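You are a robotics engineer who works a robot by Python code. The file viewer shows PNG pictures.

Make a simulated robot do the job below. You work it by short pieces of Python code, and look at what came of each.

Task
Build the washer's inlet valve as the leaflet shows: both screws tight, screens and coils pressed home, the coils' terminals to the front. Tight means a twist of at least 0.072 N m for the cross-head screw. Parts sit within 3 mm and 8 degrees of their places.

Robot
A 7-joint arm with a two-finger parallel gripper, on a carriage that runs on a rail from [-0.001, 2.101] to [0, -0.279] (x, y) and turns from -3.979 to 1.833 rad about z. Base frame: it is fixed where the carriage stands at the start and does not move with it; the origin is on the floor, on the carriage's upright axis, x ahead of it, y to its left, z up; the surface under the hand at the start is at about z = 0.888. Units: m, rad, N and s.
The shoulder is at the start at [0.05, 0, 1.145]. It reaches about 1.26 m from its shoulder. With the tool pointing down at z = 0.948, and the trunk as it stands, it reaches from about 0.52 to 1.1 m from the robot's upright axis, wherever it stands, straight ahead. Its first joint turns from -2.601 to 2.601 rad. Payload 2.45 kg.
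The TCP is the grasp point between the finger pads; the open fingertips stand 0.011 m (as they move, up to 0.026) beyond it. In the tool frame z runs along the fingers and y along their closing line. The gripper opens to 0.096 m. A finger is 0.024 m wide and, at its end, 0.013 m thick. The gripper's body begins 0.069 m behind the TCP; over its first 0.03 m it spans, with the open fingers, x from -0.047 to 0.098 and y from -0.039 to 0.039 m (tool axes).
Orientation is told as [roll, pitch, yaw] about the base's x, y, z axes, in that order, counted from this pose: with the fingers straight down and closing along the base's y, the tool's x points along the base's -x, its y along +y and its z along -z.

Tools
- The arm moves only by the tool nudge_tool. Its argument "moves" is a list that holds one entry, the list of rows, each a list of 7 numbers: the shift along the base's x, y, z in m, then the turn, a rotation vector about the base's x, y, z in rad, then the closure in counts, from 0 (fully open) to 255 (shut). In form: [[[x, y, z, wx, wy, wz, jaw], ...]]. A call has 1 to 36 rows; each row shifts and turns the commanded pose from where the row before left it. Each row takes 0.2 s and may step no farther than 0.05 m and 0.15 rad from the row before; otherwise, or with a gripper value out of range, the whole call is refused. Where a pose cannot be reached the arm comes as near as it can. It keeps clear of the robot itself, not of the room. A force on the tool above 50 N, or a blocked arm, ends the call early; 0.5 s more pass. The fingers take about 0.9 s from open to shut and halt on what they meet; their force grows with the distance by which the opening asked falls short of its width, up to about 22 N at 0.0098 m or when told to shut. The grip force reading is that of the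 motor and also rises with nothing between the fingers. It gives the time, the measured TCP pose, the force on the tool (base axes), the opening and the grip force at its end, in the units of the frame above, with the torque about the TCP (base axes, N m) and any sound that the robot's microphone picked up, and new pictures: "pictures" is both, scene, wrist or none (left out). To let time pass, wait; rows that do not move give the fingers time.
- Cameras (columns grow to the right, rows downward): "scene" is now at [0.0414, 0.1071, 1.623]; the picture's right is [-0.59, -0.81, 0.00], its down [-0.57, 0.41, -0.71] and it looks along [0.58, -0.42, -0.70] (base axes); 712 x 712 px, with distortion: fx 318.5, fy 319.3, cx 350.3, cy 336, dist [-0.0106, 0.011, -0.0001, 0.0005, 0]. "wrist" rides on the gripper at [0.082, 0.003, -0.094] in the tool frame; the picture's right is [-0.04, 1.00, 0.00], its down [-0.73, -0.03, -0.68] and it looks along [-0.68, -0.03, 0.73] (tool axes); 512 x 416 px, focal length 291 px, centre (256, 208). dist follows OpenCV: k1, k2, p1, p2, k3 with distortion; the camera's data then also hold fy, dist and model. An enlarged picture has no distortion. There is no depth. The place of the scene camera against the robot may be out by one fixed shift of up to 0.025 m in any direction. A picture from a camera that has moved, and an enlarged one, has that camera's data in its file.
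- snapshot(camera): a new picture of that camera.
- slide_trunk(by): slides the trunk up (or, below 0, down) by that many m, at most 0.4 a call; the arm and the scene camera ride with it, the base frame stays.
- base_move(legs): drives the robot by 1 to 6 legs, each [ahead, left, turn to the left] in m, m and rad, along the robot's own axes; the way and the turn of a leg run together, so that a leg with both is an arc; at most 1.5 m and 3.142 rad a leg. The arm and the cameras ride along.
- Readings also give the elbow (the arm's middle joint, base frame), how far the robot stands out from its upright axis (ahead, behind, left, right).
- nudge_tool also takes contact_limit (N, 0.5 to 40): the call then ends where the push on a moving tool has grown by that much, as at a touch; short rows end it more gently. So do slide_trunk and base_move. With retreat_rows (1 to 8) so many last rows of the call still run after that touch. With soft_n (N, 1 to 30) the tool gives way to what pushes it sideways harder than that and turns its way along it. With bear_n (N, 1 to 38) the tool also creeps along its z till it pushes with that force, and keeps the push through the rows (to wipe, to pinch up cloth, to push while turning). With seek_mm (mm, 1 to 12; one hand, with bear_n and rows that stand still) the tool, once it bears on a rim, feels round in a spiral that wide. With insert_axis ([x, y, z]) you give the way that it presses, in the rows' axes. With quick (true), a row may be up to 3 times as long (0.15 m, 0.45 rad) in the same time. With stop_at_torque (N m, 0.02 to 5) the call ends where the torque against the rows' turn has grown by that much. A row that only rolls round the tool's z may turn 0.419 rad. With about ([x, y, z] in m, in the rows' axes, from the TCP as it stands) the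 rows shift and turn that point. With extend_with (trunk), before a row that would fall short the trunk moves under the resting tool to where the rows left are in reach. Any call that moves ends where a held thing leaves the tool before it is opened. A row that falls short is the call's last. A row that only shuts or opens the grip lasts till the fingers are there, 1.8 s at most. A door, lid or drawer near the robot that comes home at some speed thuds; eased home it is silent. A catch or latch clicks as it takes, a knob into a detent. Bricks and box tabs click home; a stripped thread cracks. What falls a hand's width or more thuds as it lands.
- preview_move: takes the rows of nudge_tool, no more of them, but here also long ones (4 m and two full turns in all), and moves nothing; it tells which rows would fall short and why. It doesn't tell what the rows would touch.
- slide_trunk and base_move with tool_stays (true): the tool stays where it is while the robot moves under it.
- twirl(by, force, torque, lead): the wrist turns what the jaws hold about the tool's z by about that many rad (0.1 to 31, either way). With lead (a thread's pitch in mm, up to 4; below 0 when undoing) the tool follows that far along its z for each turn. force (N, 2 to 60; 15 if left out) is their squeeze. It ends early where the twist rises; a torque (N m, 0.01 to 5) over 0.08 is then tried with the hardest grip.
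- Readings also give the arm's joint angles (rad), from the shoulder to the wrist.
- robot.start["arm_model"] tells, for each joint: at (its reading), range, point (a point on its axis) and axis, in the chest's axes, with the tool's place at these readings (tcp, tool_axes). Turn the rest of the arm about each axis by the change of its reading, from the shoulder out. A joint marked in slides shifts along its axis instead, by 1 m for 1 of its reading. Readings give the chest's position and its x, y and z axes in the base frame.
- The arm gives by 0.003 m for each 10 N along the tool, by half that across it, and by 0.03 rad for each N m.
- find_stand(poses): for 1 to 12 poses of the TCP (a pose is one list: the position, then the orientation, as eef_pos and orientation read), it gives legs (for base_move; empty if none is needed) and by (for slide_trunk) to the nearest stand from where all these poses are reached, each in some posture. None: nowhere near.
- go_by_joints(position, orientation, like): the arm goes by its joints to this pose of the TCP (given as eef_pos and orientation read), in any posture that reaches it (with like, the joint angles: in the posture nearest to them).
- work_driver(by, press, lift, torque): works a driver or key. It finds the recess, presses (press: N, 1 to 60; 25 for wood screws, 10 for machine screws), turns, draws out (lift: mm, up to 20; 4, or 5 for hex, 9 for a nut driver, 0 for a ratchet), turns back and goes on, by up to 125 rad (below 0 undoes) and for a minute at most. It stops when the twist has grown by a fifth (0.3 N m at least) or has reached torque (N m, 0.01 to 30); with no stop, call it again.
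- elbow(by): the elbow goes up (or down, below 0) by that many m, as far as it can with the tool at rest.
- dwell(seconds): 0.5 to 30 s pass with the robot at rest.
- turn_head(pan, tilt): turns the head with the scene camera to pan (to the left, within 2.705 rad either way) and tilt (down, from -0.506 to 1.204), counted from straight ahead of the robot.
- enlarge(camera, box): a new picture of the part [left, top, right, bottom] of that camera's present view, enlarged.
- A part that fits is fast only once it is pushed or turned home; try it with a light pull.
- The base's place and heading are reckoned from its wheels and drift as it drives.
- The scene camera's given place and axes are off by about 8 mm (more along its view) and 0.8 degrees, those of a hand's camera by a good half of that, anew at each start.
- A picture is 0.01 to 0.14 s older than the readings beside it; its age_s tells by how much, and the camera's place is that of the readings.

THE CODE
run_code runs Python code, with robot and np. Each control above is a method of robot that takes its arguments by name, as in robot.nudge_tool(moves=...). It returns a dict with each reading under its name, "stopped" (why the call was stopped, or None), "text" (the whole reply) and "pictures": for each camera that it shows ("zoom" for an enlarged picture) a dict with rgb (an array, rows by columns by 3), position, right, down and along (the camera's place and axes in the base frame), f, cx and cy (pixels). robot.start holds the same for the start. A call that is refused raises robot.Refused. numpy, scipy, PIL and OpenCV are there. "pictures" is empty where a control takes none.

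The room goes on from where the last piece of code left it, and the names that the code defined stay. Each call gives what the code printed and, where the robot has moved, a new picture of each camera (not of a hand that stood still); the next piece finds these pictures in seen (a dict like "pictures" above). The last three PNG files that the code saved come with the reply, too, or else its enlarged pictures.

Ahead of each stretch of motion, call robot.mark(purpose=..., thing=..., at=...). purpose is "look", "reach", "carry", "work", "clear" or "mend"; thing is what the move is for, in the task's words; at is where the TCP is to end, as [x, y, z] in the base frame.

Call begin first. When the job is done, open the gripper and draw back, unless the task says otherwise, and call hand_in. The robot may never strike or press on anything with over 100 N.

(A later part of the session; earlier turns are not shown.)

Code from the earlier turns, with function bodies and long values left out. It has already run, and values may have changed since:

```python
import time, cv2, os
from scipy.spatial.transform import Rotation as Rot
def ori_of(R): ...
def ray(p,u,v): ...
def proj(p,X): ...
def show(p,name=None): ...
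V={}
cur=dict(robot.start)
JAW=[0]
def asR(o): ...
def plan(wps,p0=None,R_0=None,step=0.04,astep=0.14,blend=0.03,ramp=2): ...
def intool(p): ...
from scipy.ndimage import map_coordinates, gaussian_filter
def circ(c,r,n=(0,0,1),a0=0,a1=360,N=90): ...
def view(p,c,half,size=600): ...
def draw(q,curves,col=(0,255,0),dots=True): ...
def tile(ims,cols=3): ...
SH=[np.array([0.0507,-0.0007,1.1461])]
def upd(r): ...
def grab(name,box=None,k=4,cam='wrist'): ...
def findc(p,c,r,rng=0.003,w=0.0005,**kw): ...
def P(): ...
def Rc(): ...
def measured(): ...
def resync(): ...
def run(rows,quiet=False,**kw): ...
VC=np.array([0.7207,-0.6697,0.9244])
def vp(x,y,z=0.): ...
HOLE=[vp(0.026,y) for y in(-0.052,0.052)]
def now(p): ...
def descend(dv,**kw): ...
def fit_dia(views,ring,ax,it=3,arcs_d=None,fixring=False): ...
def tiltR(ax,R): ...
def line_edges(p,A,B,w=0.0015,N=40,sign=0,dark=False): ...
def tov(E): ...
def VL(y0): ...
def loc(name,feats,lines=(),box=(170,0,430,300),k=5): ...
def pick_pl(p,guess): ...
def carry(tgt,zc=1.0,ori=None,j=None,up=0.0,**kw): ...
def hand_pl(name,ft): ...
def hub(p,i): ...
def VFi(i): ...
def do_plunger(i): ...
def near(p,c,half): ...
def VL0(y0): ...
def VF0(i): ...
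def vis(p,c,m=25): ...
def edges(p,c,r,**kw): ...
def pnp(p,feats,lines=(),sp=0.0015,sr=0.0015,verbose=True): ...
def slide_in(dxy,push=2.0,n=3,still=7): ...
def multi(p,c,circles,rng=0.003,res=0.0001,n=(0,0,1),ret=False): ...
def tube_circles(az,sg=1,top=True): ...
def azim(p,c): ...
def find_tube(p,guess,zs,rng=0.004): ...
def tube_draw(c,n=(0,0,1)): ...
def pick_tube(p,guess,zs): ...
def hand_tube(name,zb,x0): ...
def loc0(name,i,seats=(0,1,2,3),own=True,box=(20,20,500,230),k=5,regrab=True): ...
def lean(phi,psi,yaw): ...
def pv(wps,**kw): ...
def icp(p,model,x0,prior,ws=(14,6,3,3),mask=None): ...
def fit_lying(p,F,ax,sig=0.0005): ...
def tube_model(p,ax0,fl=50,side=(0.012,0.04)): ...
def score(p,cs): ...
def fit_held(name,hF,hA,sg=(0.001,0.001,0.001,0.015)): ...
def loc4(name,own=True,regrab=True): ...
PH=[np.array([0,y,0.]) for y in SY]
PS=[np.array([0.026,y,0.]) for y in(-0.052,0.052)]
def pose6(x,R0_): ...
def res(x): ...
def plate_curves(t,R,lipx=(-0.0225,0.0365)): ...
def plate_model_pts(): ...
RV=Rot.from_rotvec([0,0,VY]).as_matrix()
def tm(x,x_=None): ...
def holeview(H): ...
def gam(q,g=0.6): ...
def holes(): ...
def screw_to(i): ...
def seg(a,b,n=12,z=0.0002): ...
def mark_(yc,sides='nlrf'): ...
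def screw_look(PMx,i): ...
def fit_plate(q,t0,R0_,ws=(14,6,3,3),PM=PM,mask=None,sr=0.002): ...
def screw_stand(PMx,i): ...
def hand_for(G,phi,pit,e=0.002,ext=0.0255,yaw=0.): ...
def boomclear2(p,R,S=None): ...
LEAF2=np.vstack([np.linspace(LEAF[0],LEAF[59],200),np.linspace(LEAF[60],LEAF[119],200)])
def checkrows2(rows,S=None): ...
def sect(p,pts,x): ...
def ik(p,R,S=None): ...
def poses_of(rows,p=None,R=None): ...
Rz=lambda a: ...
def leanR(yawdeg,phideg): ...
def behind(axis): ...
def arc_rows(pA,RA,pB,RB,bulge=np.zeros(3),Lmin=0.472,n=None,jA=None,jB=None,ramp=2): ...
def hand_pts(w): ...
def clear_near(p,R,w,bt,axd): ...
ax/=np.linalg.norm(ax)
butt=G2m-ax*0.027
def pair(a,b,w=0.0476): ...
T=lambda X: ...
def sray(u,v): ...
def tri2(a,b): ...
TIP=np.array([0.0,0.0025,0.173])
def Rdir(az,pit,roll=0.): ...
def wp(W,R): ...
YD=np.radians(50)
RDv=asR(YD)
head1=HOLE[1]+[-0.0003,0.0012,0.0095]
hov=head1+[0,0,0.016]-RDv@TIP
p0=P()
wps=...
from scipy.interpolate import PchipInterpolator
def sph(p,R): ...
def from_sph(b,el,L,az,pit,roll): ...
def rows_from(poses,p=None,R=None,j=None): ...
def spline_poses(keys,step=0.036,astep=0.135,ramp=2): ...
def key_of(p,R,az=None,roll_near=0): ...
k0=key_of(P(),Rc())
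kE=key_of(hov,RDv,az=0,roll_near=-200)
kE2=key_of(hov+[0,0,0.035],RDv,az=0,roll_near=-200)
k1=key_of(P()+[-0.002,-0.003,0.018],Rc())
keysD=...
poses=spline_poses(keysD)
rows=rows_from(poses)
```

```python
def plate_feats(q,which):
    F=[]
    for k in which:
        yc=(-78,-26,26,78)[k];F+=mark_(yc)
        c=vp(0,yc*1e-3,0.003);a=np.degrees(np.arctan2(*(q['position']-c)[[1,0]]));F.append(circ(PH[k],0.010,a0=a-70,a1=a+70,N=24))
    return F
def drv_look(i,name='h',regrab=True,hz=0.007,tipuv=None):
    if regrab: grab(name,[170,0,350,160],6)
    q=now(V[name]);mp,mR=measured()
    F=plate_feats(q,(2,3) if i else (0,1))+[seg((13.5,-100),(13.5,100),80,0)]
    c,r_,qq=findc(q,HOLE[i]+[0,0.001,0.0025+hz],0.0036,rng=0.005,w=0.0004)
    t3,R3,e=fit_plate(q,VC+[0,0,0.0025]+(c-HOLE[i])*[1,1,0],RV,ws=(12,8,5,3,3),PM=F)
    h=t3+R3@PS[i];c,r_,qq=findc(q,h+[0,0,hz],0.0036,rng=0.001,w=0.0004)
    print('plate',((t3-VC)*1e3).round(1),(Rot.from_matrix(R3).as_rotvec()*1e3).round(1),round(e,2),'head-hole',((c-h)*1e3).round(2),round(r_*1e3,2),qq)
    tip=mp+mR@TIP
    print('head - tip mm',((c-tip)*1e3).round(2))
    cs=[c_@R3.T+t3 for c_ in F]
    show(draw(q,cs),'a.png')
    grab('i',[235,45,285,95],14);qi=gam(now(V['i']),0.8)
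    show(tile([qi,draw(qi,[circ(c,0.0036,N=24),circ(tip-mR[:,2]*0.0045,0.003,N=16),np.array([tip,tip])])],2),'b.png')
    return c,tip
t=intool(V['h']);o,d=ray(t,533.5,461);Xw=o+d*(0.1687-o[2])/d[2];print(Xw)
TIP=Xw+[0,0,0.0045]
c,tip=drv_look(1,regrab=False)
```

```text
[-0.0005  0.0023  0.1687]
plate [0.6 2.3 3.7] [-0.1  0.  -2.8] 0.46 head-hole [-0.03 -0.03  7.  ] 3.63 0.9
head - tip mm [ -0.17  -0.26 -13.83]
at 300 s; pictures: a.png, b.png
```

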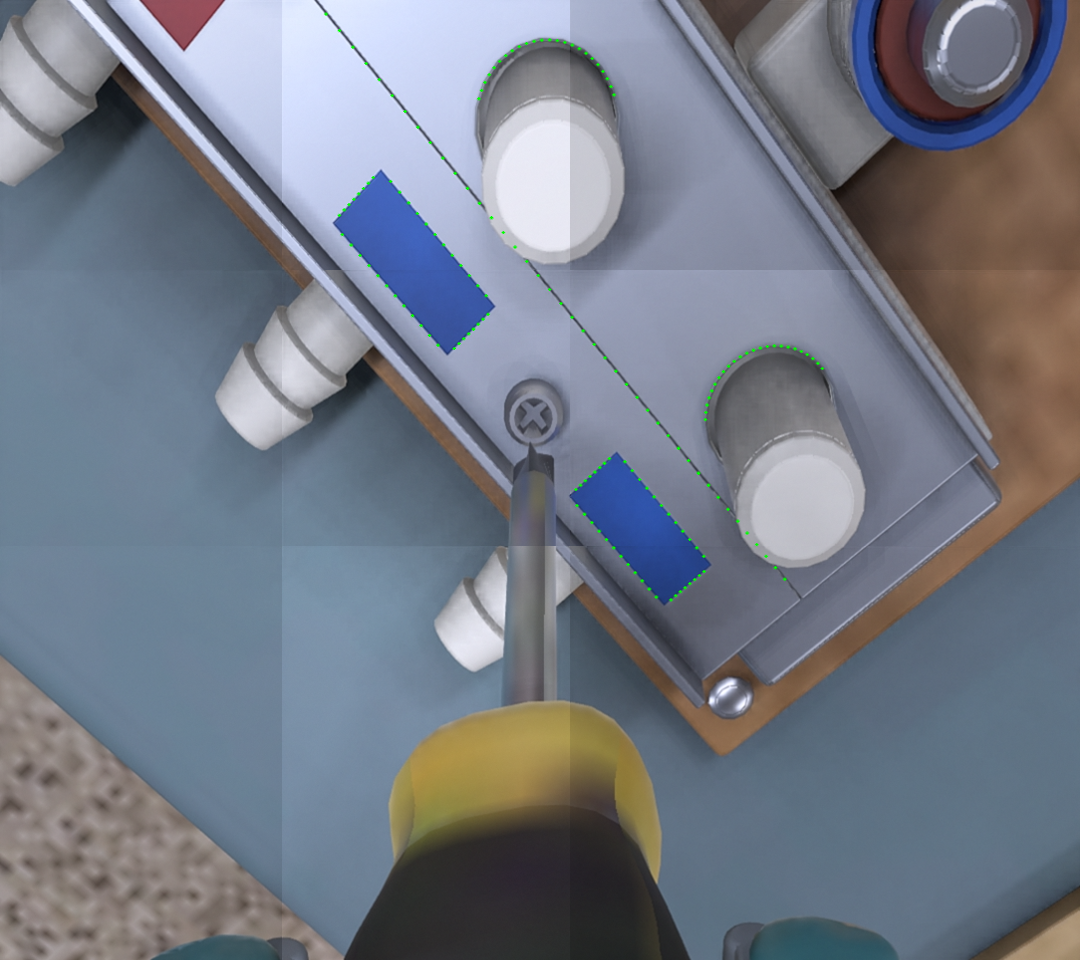

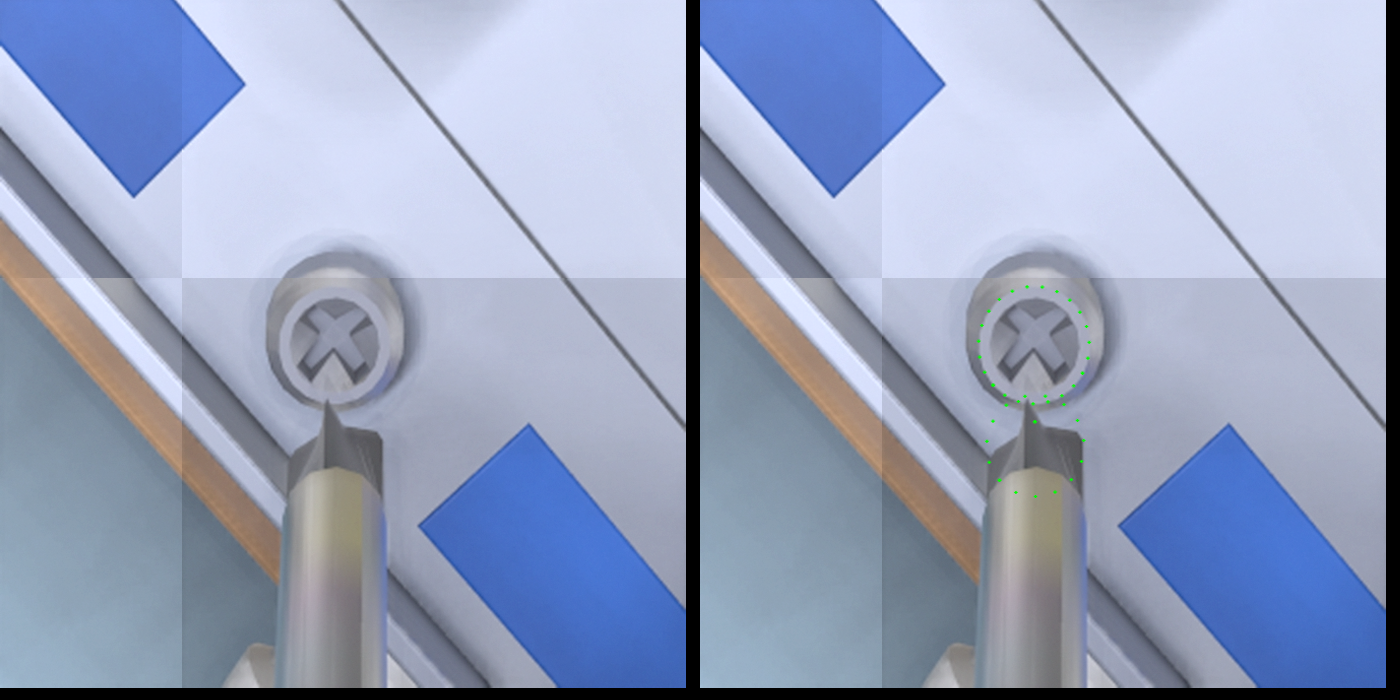

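```python
robot.mark(purpose='work',thing='screw',at=[float(x) for x in P()-[0,0,0.018]])
r=descend([-0.0002,-0.0002,-0.0075])
c,tip=drv_look(1)
assert np.linalg.norm((c-tip)[:2])<0.0015
D1_START=(P(),Rc())
r=upd(robot.work_driver(by=40,press=10,lift=4,torque=0.095));resync()
print(r['text'])
grab('h',[170,0,350,320],5);show(V['h'],'a.png')
grab('i',[235,45,285,95],14);show(gam(V['i'],0.8),'b.png')
```

```text
t 300.8 cmd [ 0.7483 -0.6184  1.1154] meas-cmd mm [-0.2  1.2 -0.5] mrad [-1.6 -2.8 -2.2] F [-0.6, -0.4, -0.3] T [0.02, 0.02, 0.0] open 0.0331 grip 22.0 stopped None
plate [0.3 2.5 3.9] [ 0.1  0.1 -2.5] 0.48 head-hole [-0.03 -0.05  7.  ] 3.62 0.8333333333333334
head - tip mm [-0.04  0.2  -6.38]
time_s: 354.2
eef_pos: [0.7464, -0.6172, 1.1072]
orientation: [-0.011, 0.002, -2.976]
force: [-0.4, 0.4, -1.5]
wrist_torque: [-0.01, -0.03, 0.0]
opening: 0.0331
finger_force: 22.2
joint angles: [0.726, 1.7, 0.239, 0.239, 0.009, -1.707, 2.25]
elbow: [0.6702, -0.5538, 1.3103]
trunk travel left (down, up): [-0.708, 0.002]
robot x, y, heading: [-0.0004, 0.0008, 0.001]
stands out: [0.854, 0.219, 2.311, 0.672]
chest position: [0.0006, 0.0006, 1.2026]
chest axes: [[1.0, 0.0, -0.0001], [0.0, 1.0, 0.0], [0.0001, 0.0, 1.0]]
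head pan, tilt: [-0.628, 0.778]
turned: 14.067
at 354 s; pictures: scene, wrist, a.png, b.png
```

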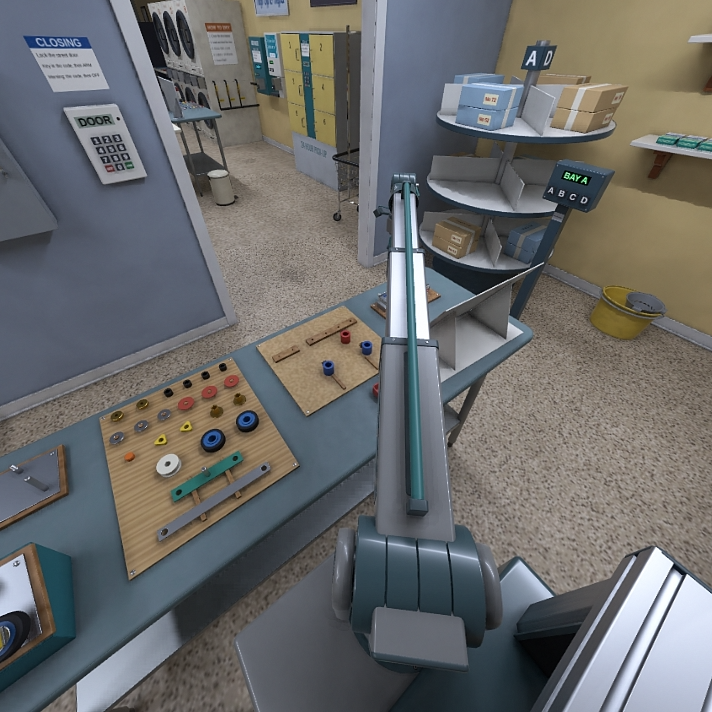

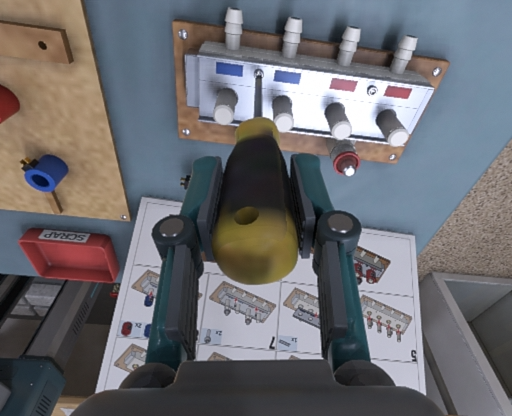

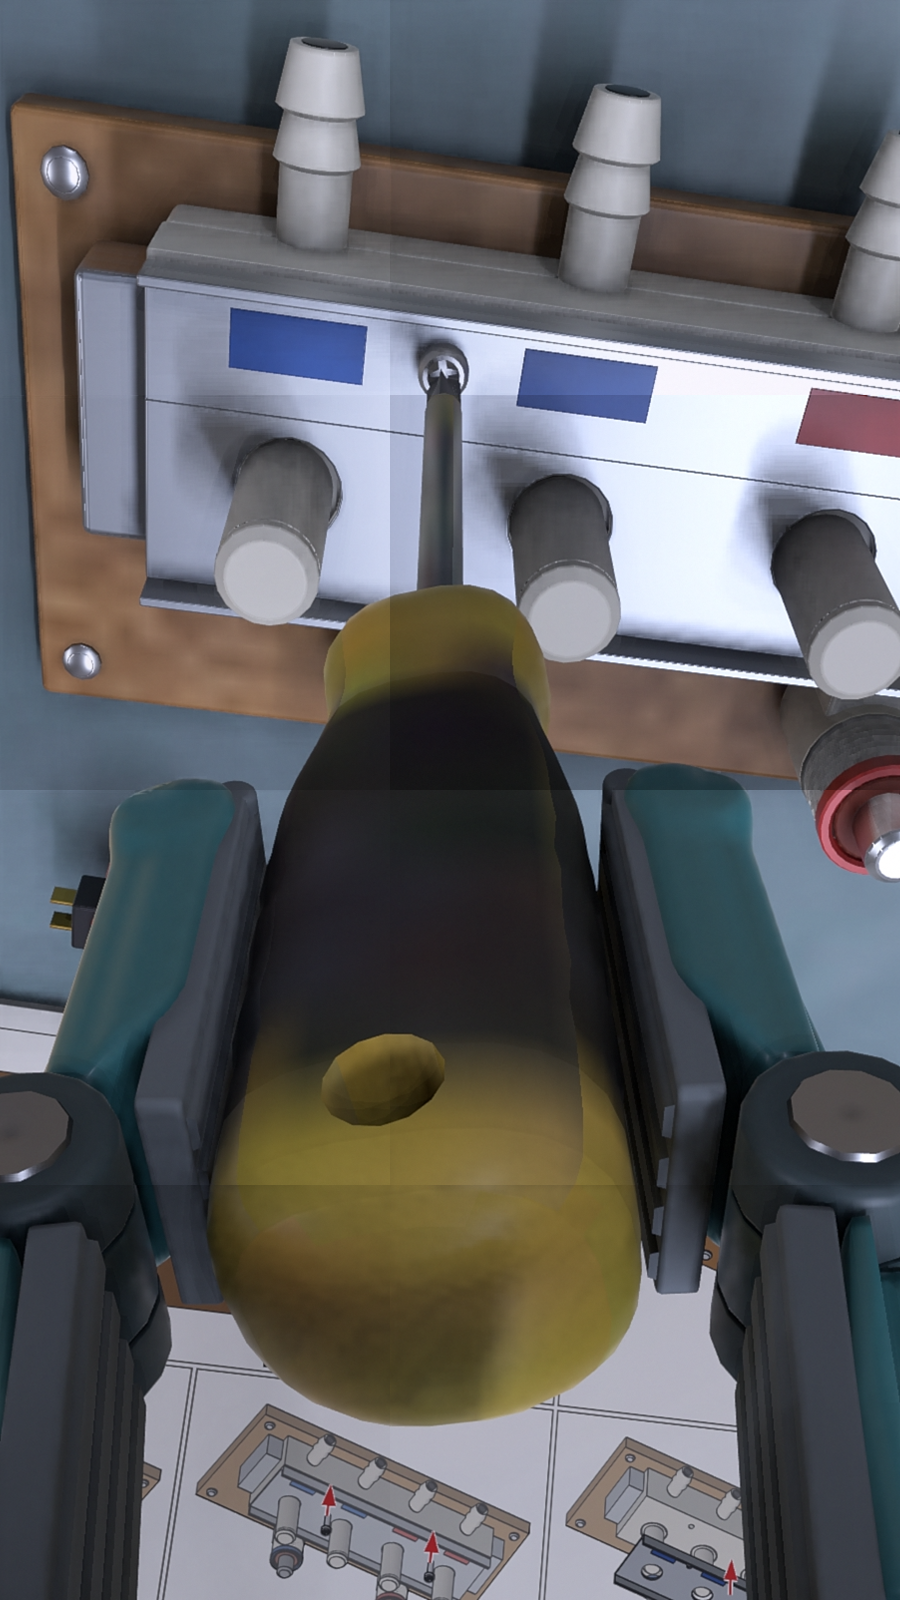

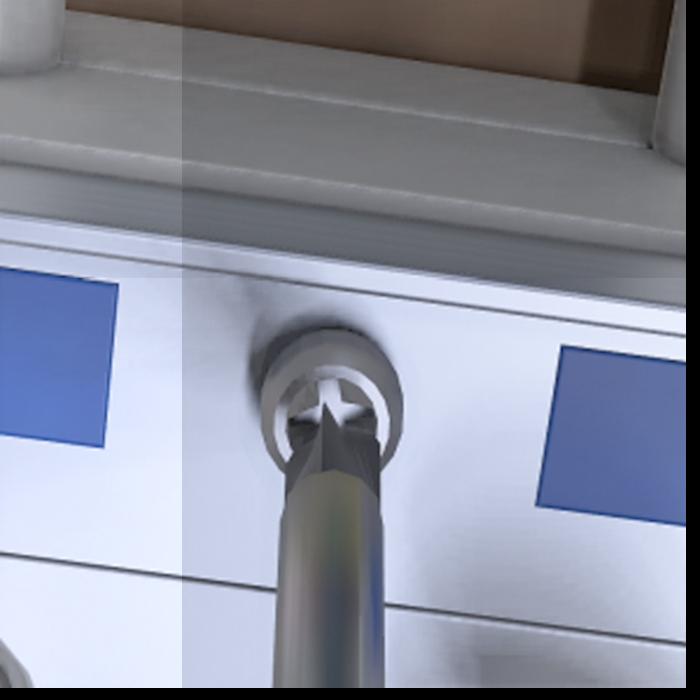

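```python
def head_height(i,arcs_half=110):
    grab('h',[170,0,430,160],6);q=now(V['h']);mp,mR=measured()
    F=plate_feats(q,(0,1,2,3))+[seg((13.5,-100),(13.5,100),80,0)]
    best=None
    for dx in(-0.002,0.001):
      for dy in(-0.002,0,0.002):
        t3,R3,e=fit_plate(q,VC+[dx,dy,0.003],RV,ws=(20,12,8,5,3,3),PM=F)
        cs=np.vstack([c_@R3.T+t3 for c_ in F]);uv=proj(q,cs);g=cv2.GaussianBlur(np.abs(cv2.Laplacian(cv2.GaussianBlur(q['rgb'].astype(np.float32),(0,0),1.5),cv2.CV_32F)).sum(2),(0,0),1.5)
        sc=map_coordinates(g,[uv[:,1],uv[:,0]],order=1).mean()
        if best is None or sc>best[0]: best=(sc,t3,R3,e)
    _,t3,R3,e=best;print('plate',((t3-VC)*1e3).round(1),(Rot.from_matrix(R3).as_rotvec()*1e3).round(1),round(e,2))
    out=[];ims=[]
    for k in(0,1):
        h=t3+R3@PS[k]
        if not vis(q,h,40): out.append(None);continue
        c,r_,qq=findc(q,h+[0,0,0.0055],0.0036,rng=0.0012,w=0.0004,arcs=near(q,h,arcs_half if k==i else 180))
        o=q['position'];d=(c-o);s=((h-o)[:2]@d[:2])/(d[:2]@d[:2]);X=o+s*d
        print('screw',k,'head top over plate mm',round((X[2]-h[2])*1e3,2),'side',((X-h)[:2]*1e3).round(2),round(r_*1e3,2),round(qq,2));out.append(X)
        ims.append(view(draw(q,[circ(c,r_,N=16)]),X,0.009,500))
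    tip=mp+mR@TIP;print('head - tip',((out[i]-tip)*1e3).round(2))
    show(draw(q,[c_@R3.T+t3 for c_ in F]),'a.png');show(tile(ims,2),'b.png')
    return out,t3,R3
o_=head_height(1)
```

```text
plate [-1.3  0.3  2.8] [ 0.  -9.4 -1.6] 0.16
screw 0 head top over plate mm 7.82 side [-0.21  0.16] 3.65 1.0
screw 1 head top over plate mm 5.84 side [ 0.01 -0.08] 3.64 0.84
head - tip [-0.49  0.19 -0.62]
at 354 s; pictures: a.png, b.png
```

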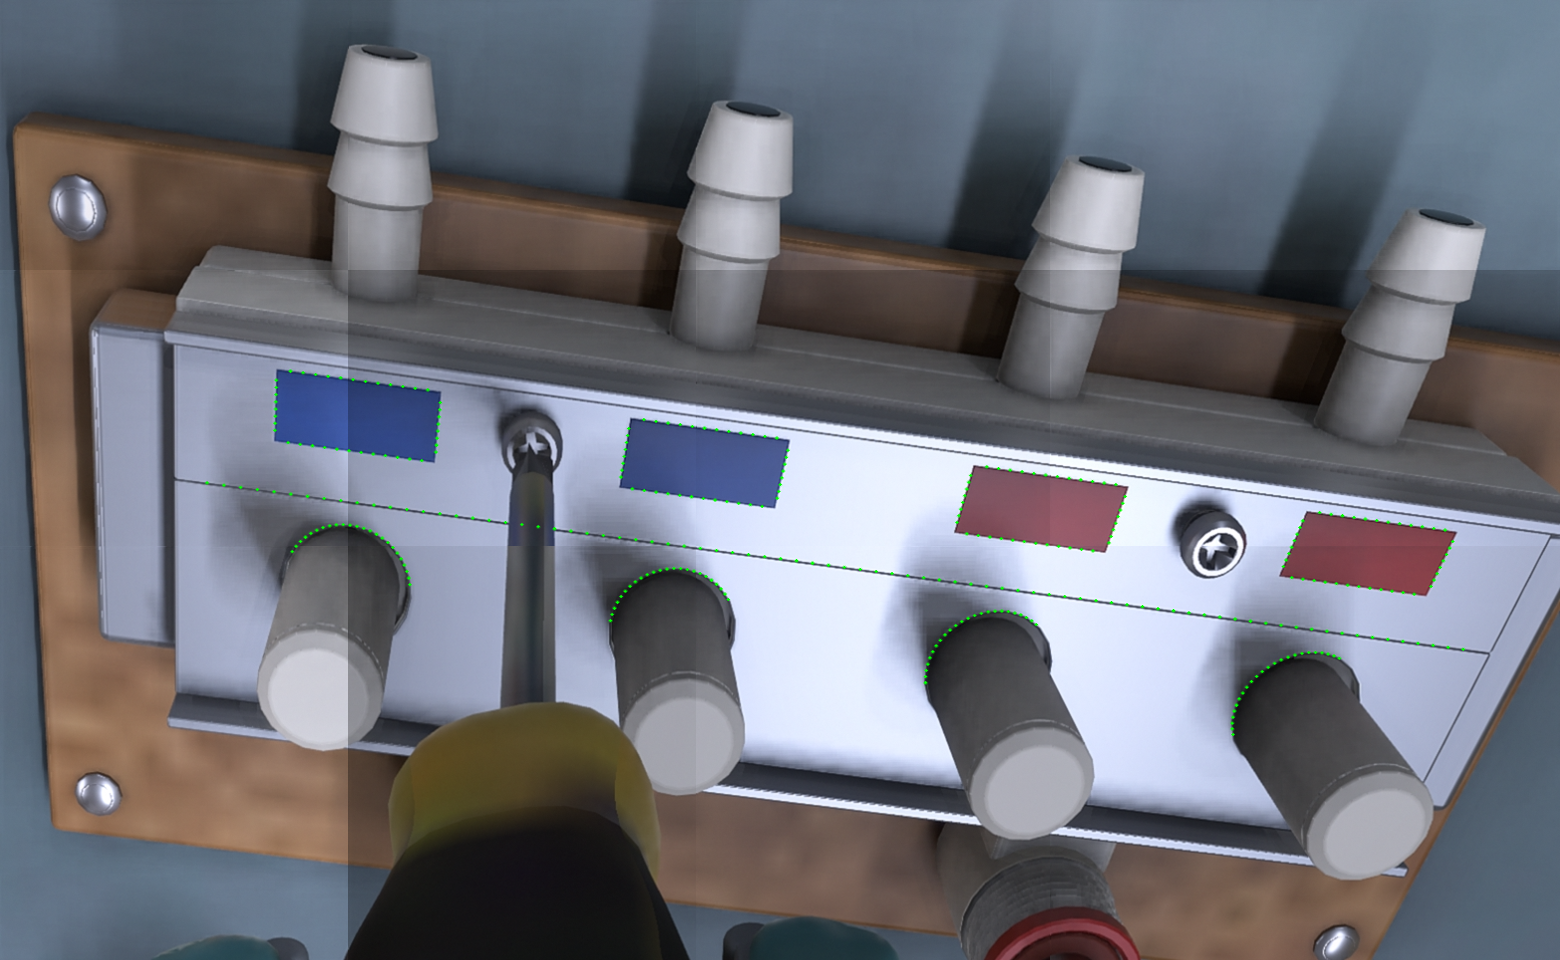

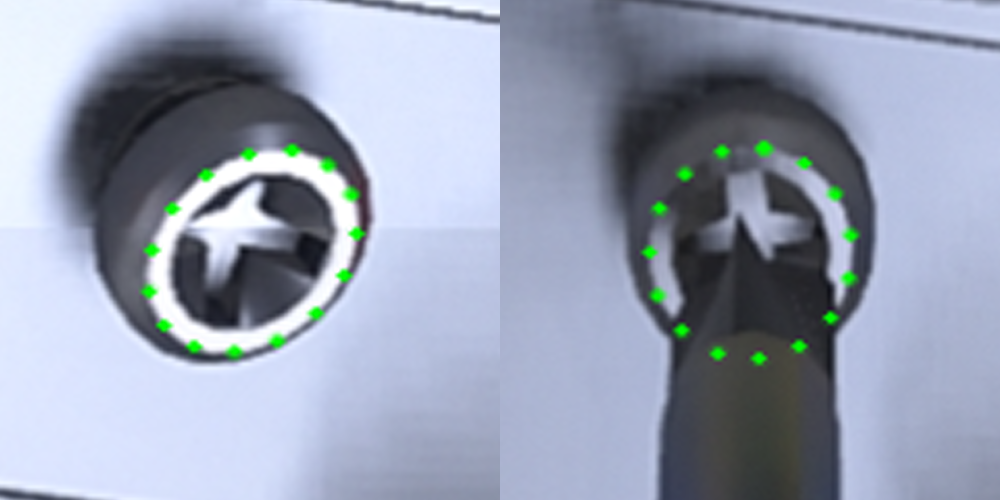

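```python
r=upd(robot.work_driver(by=25,press=10,lift=4,torque=0.095));resync()
print(r['text']);print({k:v for k,v in r.items() if k not in('text','pictures')})
o_=head_height(1)
```

```text
time_s: 389.4
eef_pos: [0.7457, -0.616, 1.1011]
orientation: [-0.008, -0.002, -2.055]
force: [-1.3, 0.5, 1.8]
wrist_torque: [0.08, 0.07, -0.05]
opening: 0.0331
finger_force: 21.4
joint angles: [0.724, 1.693, 0.239, 0.239, -0.002, -1.7, 1.33]
elbow: [0.6712, -0.5509, 1.3071]
trunk travel left (down, up): [-0.708, 0.002]
robot x, y, heading: [-0.0004, 0.0008, 0.001]
stands out: [0.811, 0.218, 2.311, 0.669]
chest position: [0.0003, 0.0008, 1.2024]
chest axes: [[1.0, 0.0, 0.0002], [0.0, 1.0, -0.0002], [-0.0002, 0.0002, 1.0]]
head pan, tilt: [-0.628, 0.778]
turned: 11.973
stopped: the twist has grown
{'stopped': 'the twist has grown', 'time_s': 389.4, 'eef_pos': [0.7457, -0.616, 1.1011], 'orientation': [-0.008, -0.002, -2.055], 'force': [-1.3, 0.5, 1.8], 'wrist_torque': [0.08, 0.07, -0.05], 'opening': 0.0331, 'finger_force': 21.4, 'joint angles': [0.724, 1.693, 0.239, 0.239, -0.002, -1.7, 1.33], 'elbow': [0.6712, -0.5509, 1.3071], 'trunk travel left (down, up)': [-0.708, 0.002], 'robot x, y, heading': [-0.0004, 0.0008, 0.001], 'stands out': [0.811, 0.218, 2.311, 0.669], 'chest position': [0.0003, 0.0008, 1.2024], 'chest axes': [[1.0, 0.0, 0.0002], [0.0, 1.0, -0.0002], [-0.0002, 0.0002, 1.0]], 'head pan, tilt': [-0.628, 0.778], 'turned': 11.973}
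plate [-0.1  0.4  3. ] [-0.9 -0.2  4.3] 0.45
screw 1 head top over plate mm 4.68 side [-0.01  0.01] 3.64 0.86
head - tip [-0.24 -0.15  4.29]
at 389 s; pictures: scene, wrist, a.png, b.png
```

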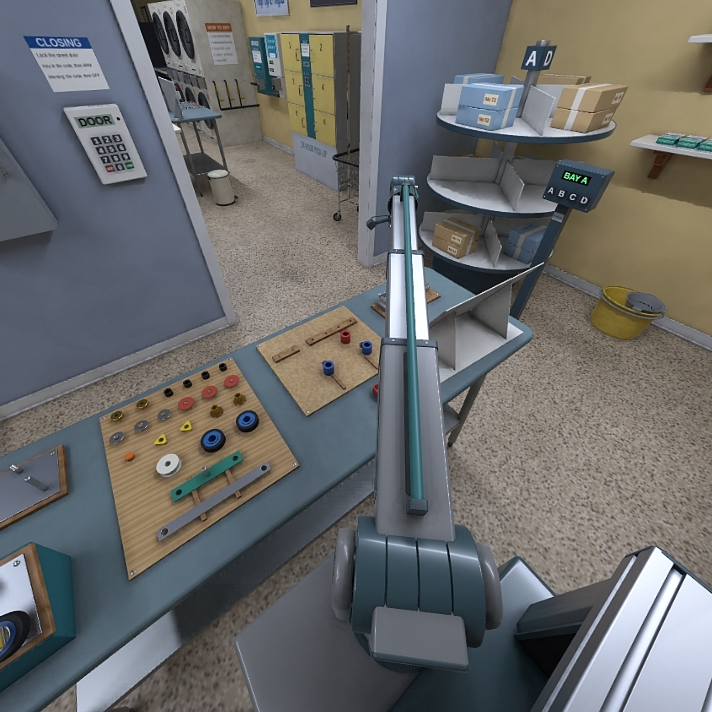

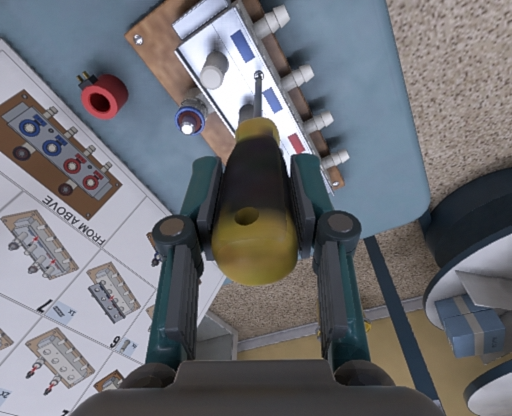

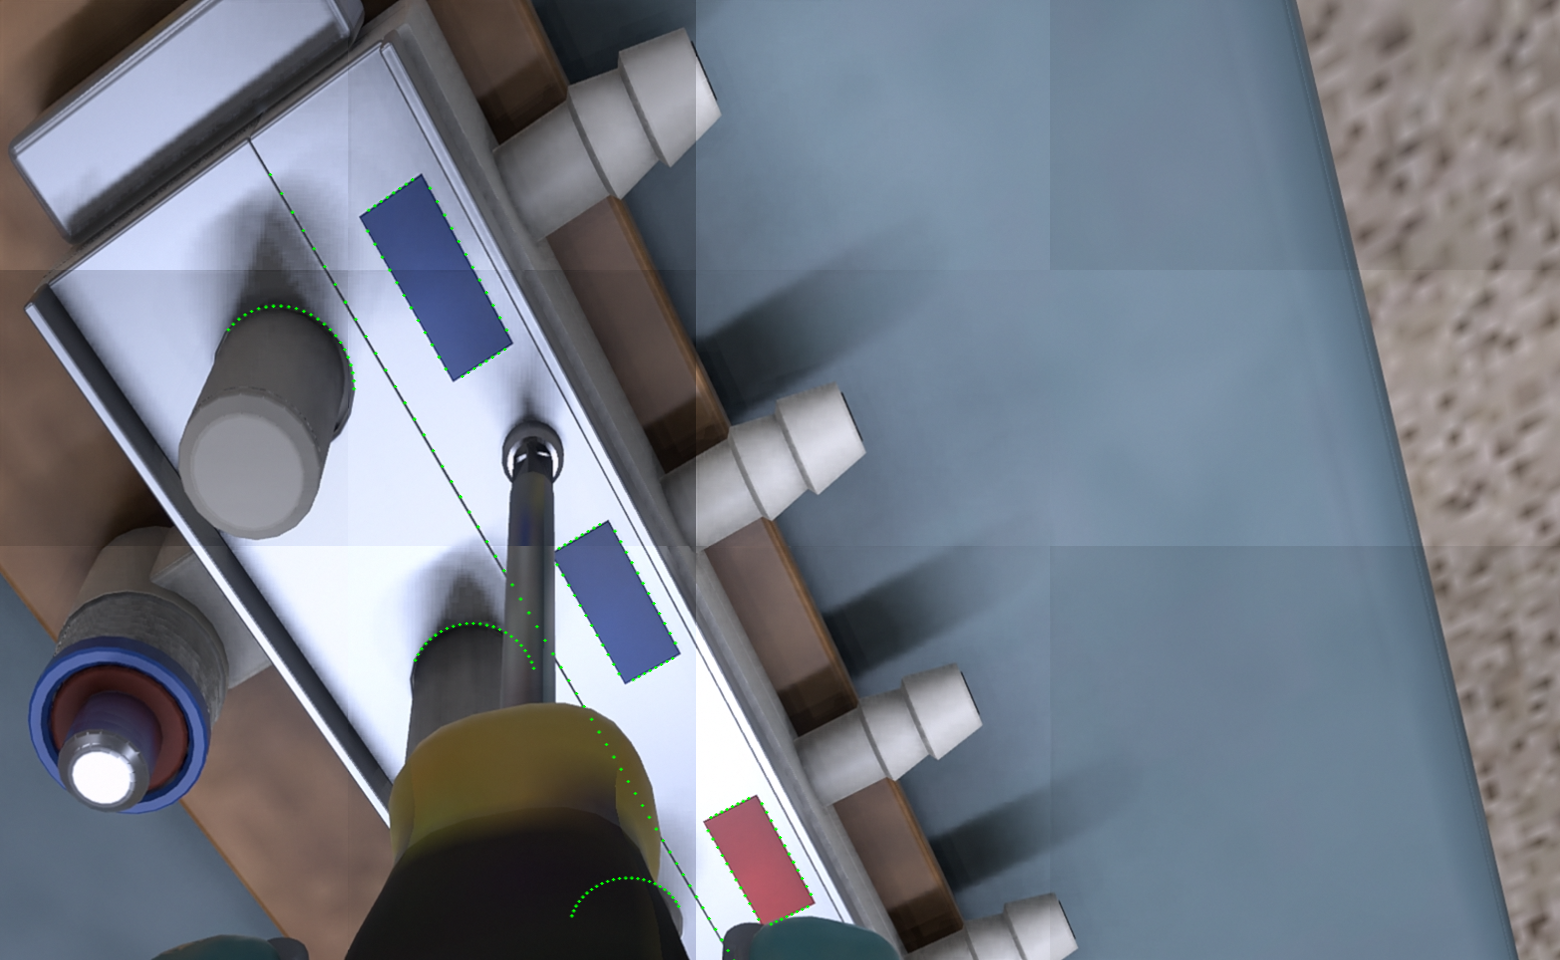

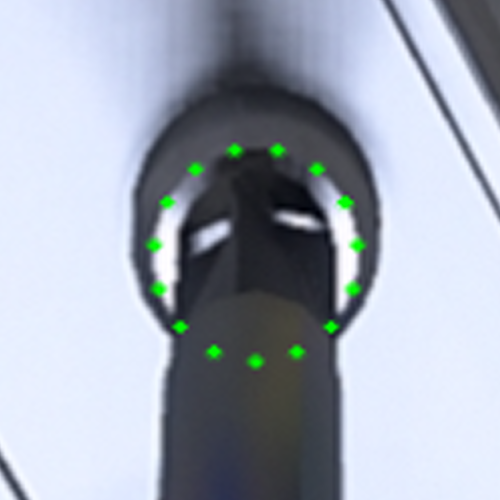

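```python
def twist_check(lim=0.09,n=14,da=0.02):
    mp,mR=measured();ab=mR@TIP;j=JAW[0];y0=cur['joint angles'][6]
    rows=[[0,0,0,0,0,0,j]]*3+[[0,0,0,0,0,-da,j]]*n
    r=upd(robot.nudge_tool(moves=[rows],bear_n=10,stop_at_torque=lim,about=[float(x) for x in ab]));resync()
    print('roll',round(r['joint angles'][6]-y0,3),'F',r['force'],'T',r['wrist_torque'],'pos',r['eef_pos'],'stopped',r['stopped']);return r
grab('i',[235,45,285,95],14);i0=gam(V['i'],0.6)
r=twist_check();print(r['text'])
grab('i',[235,45,285,95],14);show(tile([i0,gam(V['i'],0.6)],2),'b.png')
```

```text
roll 0.178 F [-0.3, 0.8, 1.1] T [0.06, 0.07, 0.05] pos [0.746, -0.6159, 1.1007] stopped stopped in row 14: the torque grew by the amount asked; the commanded pose is now the measured one
time_s: 393.4
eef_pos: [0.746, -0.6159, 1.1007]
orientation: [-0.01, -0.001, -2.231]
force: [-0.3, 0.8, 1.1]
wrist_torque: [0.06, 0.07, 0.05]
opening: 0.0331
finger_force: 22.1
joint angles: [0.724, 1.693, 0.239, 0.239, -0.003, -1.705, 1.508]
elbow: [0.6751, -0.5525, 1.3021]
joints allow a turn about the tool's z of: [1.396, -4.363]
trunk travel left (down, up): [-0.708, 0.002]
robot x, y, heading: [-0.0004, 0.0008, 0.001]
stands out: [0.826, 0.219, 2.311, 0.67]
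chest position: [0.0004, 0.0007, 1.2025]
chest axes: [[1.0, 0.0, 0.0001], [0.0, 1.0, -0.0001], [-0.0001, 0.0001, 1.0]]
head pan, tilt: [-0.628, 0.778]
stopped in row 14: the torque grew by the amount asked; the commanded pose is now the measured one
at 393 s; pictures: scene, wrist, b.png
```

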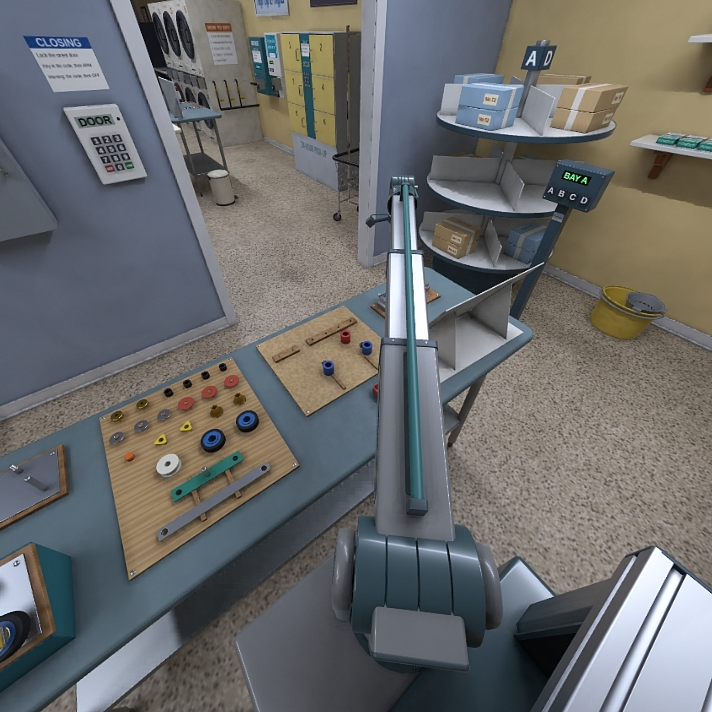

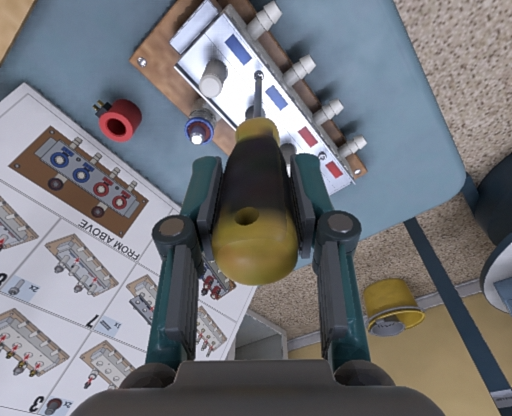

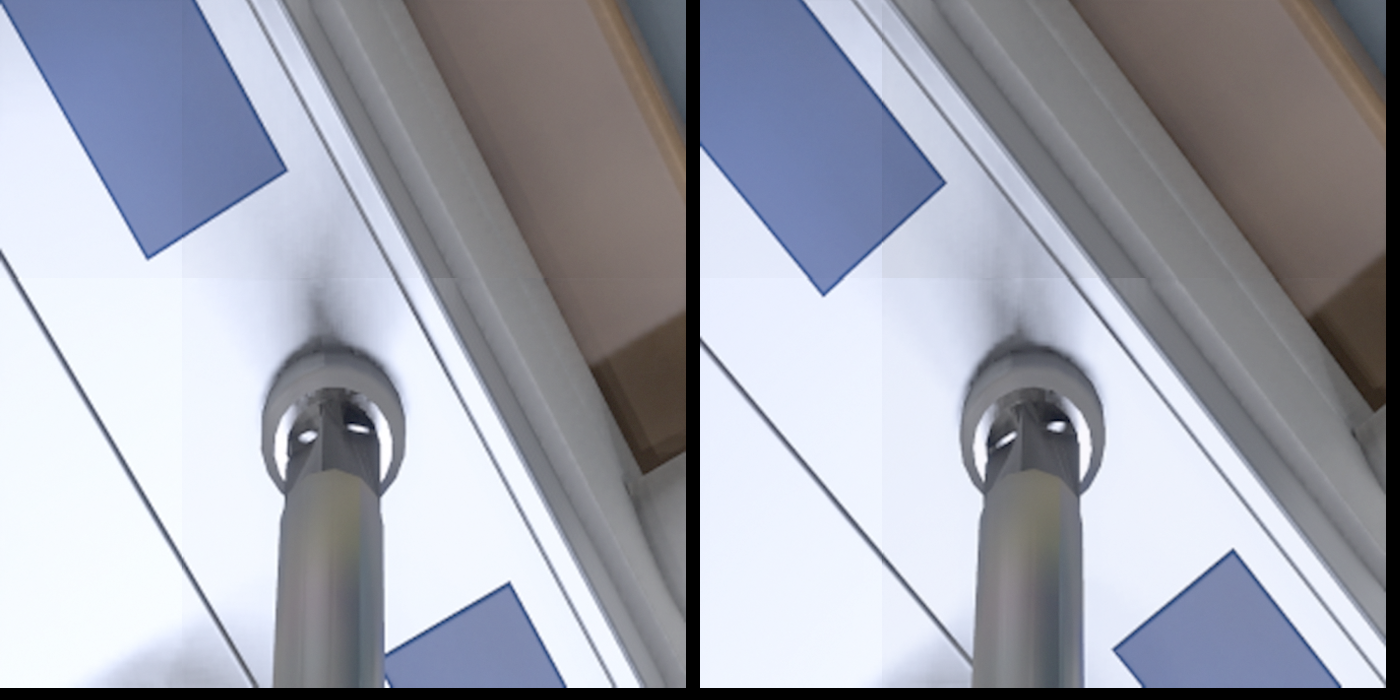

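```python
Ts=[]
for k in range(4):
    r=robot.dwell(seconds=0.5);Ts.append(r['wrist_torque'])
print(r['text']);print(np.array(Ts),np.mean(Ts,0))
grab('i',[245,62,273,88],25);show(gam(V['i'],0.6),'b.png')
```

```text
time_s: 395.4
eef_pos: [0.746, -0.6159, 1.1007]
orientation: [-0.01, -0.001, -2.231]
force: [0.0, 0.9, 2.2]
mean force: [-0.8, 0.28, 2.31]
wrist_torque: [0.1, 0.09, 0.06]
opening: 0.0331
finger_force: 21.8
joint angles: [0.724, 1.693, 0.239, 0.239, -0.003, -1.703, 1.508]
elbow: [0.6751, -0.5525, 1.3021]
trunk travel left (down, up): [-0.708, 0.002]
robot x, y, heading: [-0.0004, 0.0008, 0.001]
stands out: [0.826, 0.218, 2.311, 0.67]
chest position: [0.0003, 0.0008, 1.2026]
chest axes: [[1.0, 0.0, 0.0002], [0.0, 1.0, -0.0002], [-0.0002, 0.0002, 1.0]]
head pan, tilt: [-0.628, 0.778]
[[0.04 0.09 0.07]
 [0.13 0.14 0.02]
 [0.03 0.13 0.03]
 [0.1  0.09 0.06]] [0.075  0.1125 0.045 ]
at 395 s; pictures: scene, wrist, b.png
```

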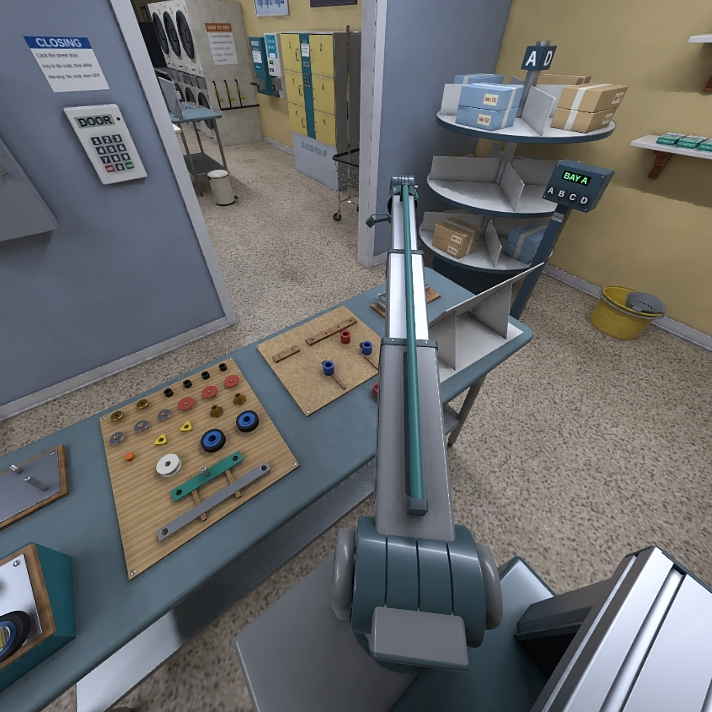

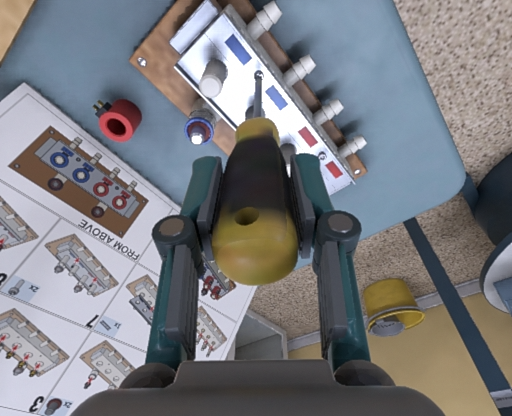

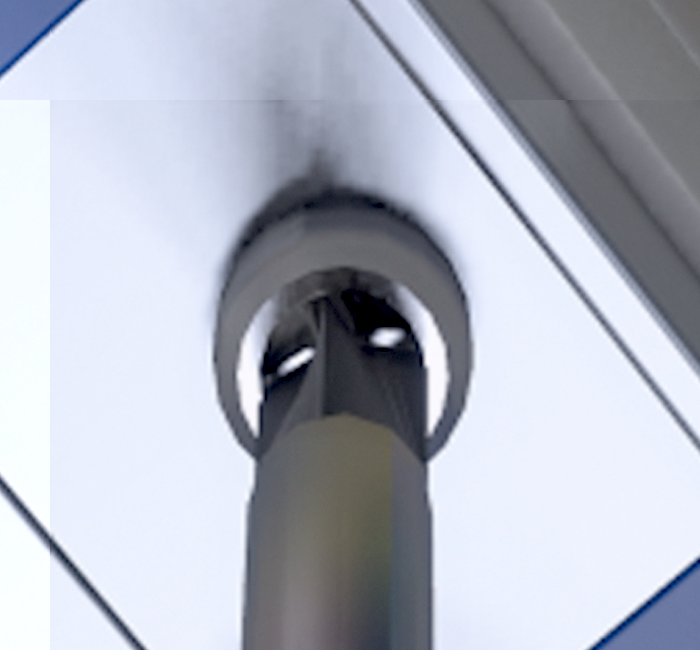

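```python
def hold_twist(da,nread=3):
    mp,mR=measured();ab=mR@TIP;j=JAW[0];y0=cur['joint angles'][6]
    rows=[[0,0,0,0,0,0,j]]*2+[[0,0,0,0,0,-da/3,j]]*3+[[0,0,0,0,0,0,j]]*2
    r=upd(robot.nudge_tool(moves=[rows],bear_n=10,about=[float(x) for x in ab]));resync();Ts=[r['wrist_torque']]
    for k in range(nread): r=robot.dwell(seconds=0.5);Ts.append(r['wrist_torque'])
    print('roll',round(r['joint angles'][6]-y0,3),'F',r['mean force'],'Tz',np.array(Ts)[:,2],np.mean(Ts,0).round(3),'pos',r['eef_pos']);return r
i0=gam(V['i'],0.6)
r=hold_twist(0.025)
grab('i',[245,62,273,88],25);show(tile([i0,gam(V['i'],0.6)],2),'b.png')
```

```text
roll 0.023 F [-0.4, 0.15, 10.15] Tz [0.18 0.11 0.09 0.13] [0.068 0.09  0.128] pos [0.7461, -0.6158, 1.1007]
at 399 s; pictures: scene, wrist, b.png
```

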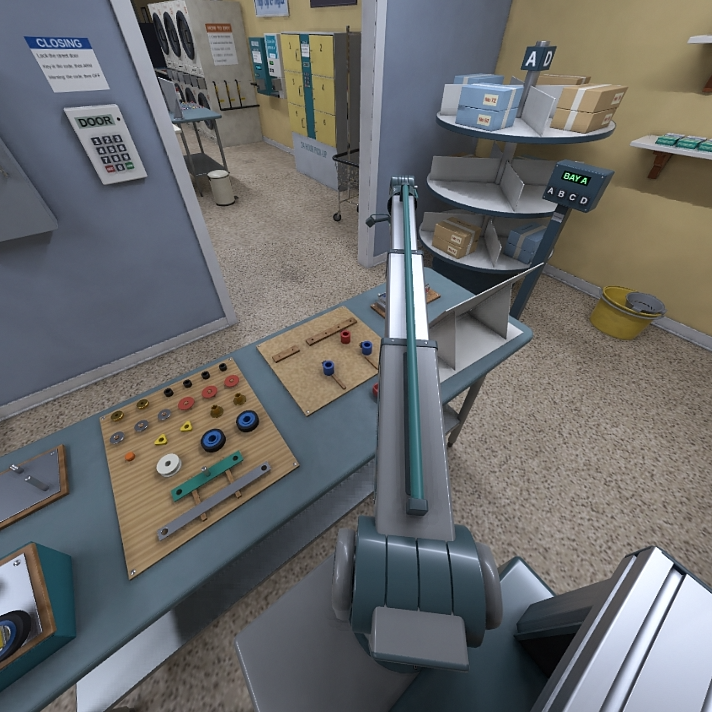

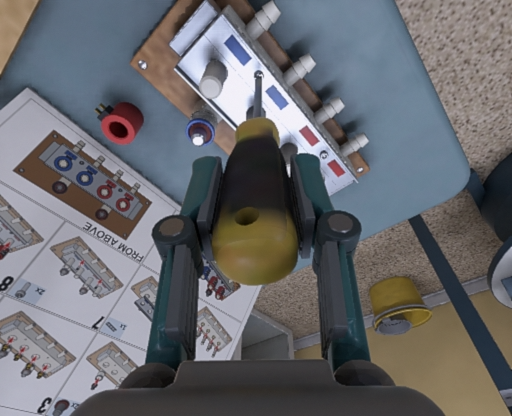

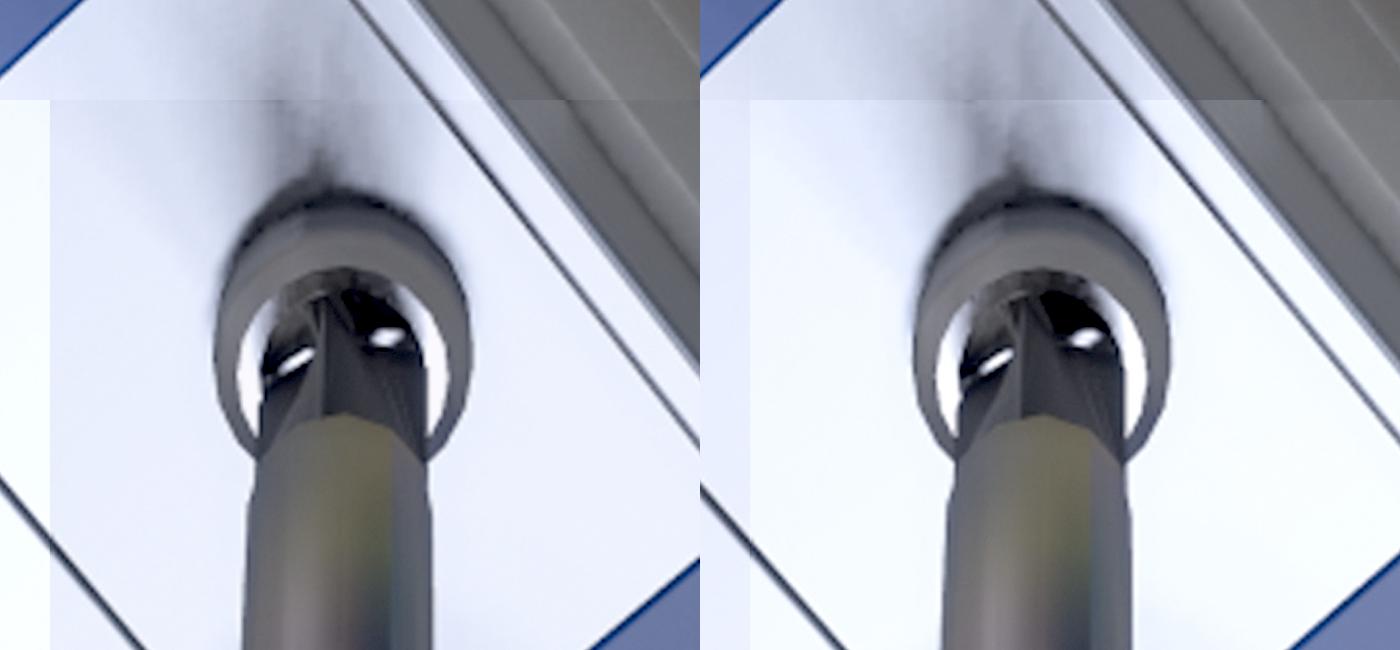

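```python
mp,mR=measured();tip0=mp+mR@TIP;j=JAW[0]
yaw=ori_of(mR)[2];Rv=asR(yaw+0.35)
tgt=tip0+(HOLE[0]-HOLE[1])+[0,0,0.0175+0.003]
robot.mark(purpose='reach',thing='screw',at=[float(x) for x in tgt-Rv@TIP-[0,0,0.006]])
rows=[[0,0,0.002,0,0,0.04,j],[0,0,0.006,0,0,0,j]]
p1=P()+[0,0,0.008];R1=Rz(0.04)@Rc()
rows+=plan([(p1+[0,0,0.018],None,None),(tgt-Rv@TIP+[0,0,0.005],Rv,None),(tgt-Rv@TIP,Rv,None)],p0=p1,R_0=R1,step=0.03,blend=0.012,ramp=1)
print(len(rows),checkrows2(rows))
r=run(rows)
o_=head_height(0,180)
```

```text
8 (np.float64(0.1052), np.float64(1.0095), np.float64(0.9396))
t 400.6 cmd [ 0.7444 -0.7201  1.1215] meas-cmd mm [ 0.8  0.6 -5.1] mrad [ -1.3  -1.6 -13. ] F [0.2, -0.3, -0.8] T [-0.04, -0.01, 0.0] open 0.0331 grip 21.8 stopped None
plate [1.3 1.  1.9] [-0.7 -0.3 -3.5] 0.41
screw 0 head top over plate mm 8.21 side [-0.29  0.11] 3.69 0.92
head - tip [ 0.02  0.32 -8.72]
at 401 s; pictures: scene, wrist, a.png, b.png
```

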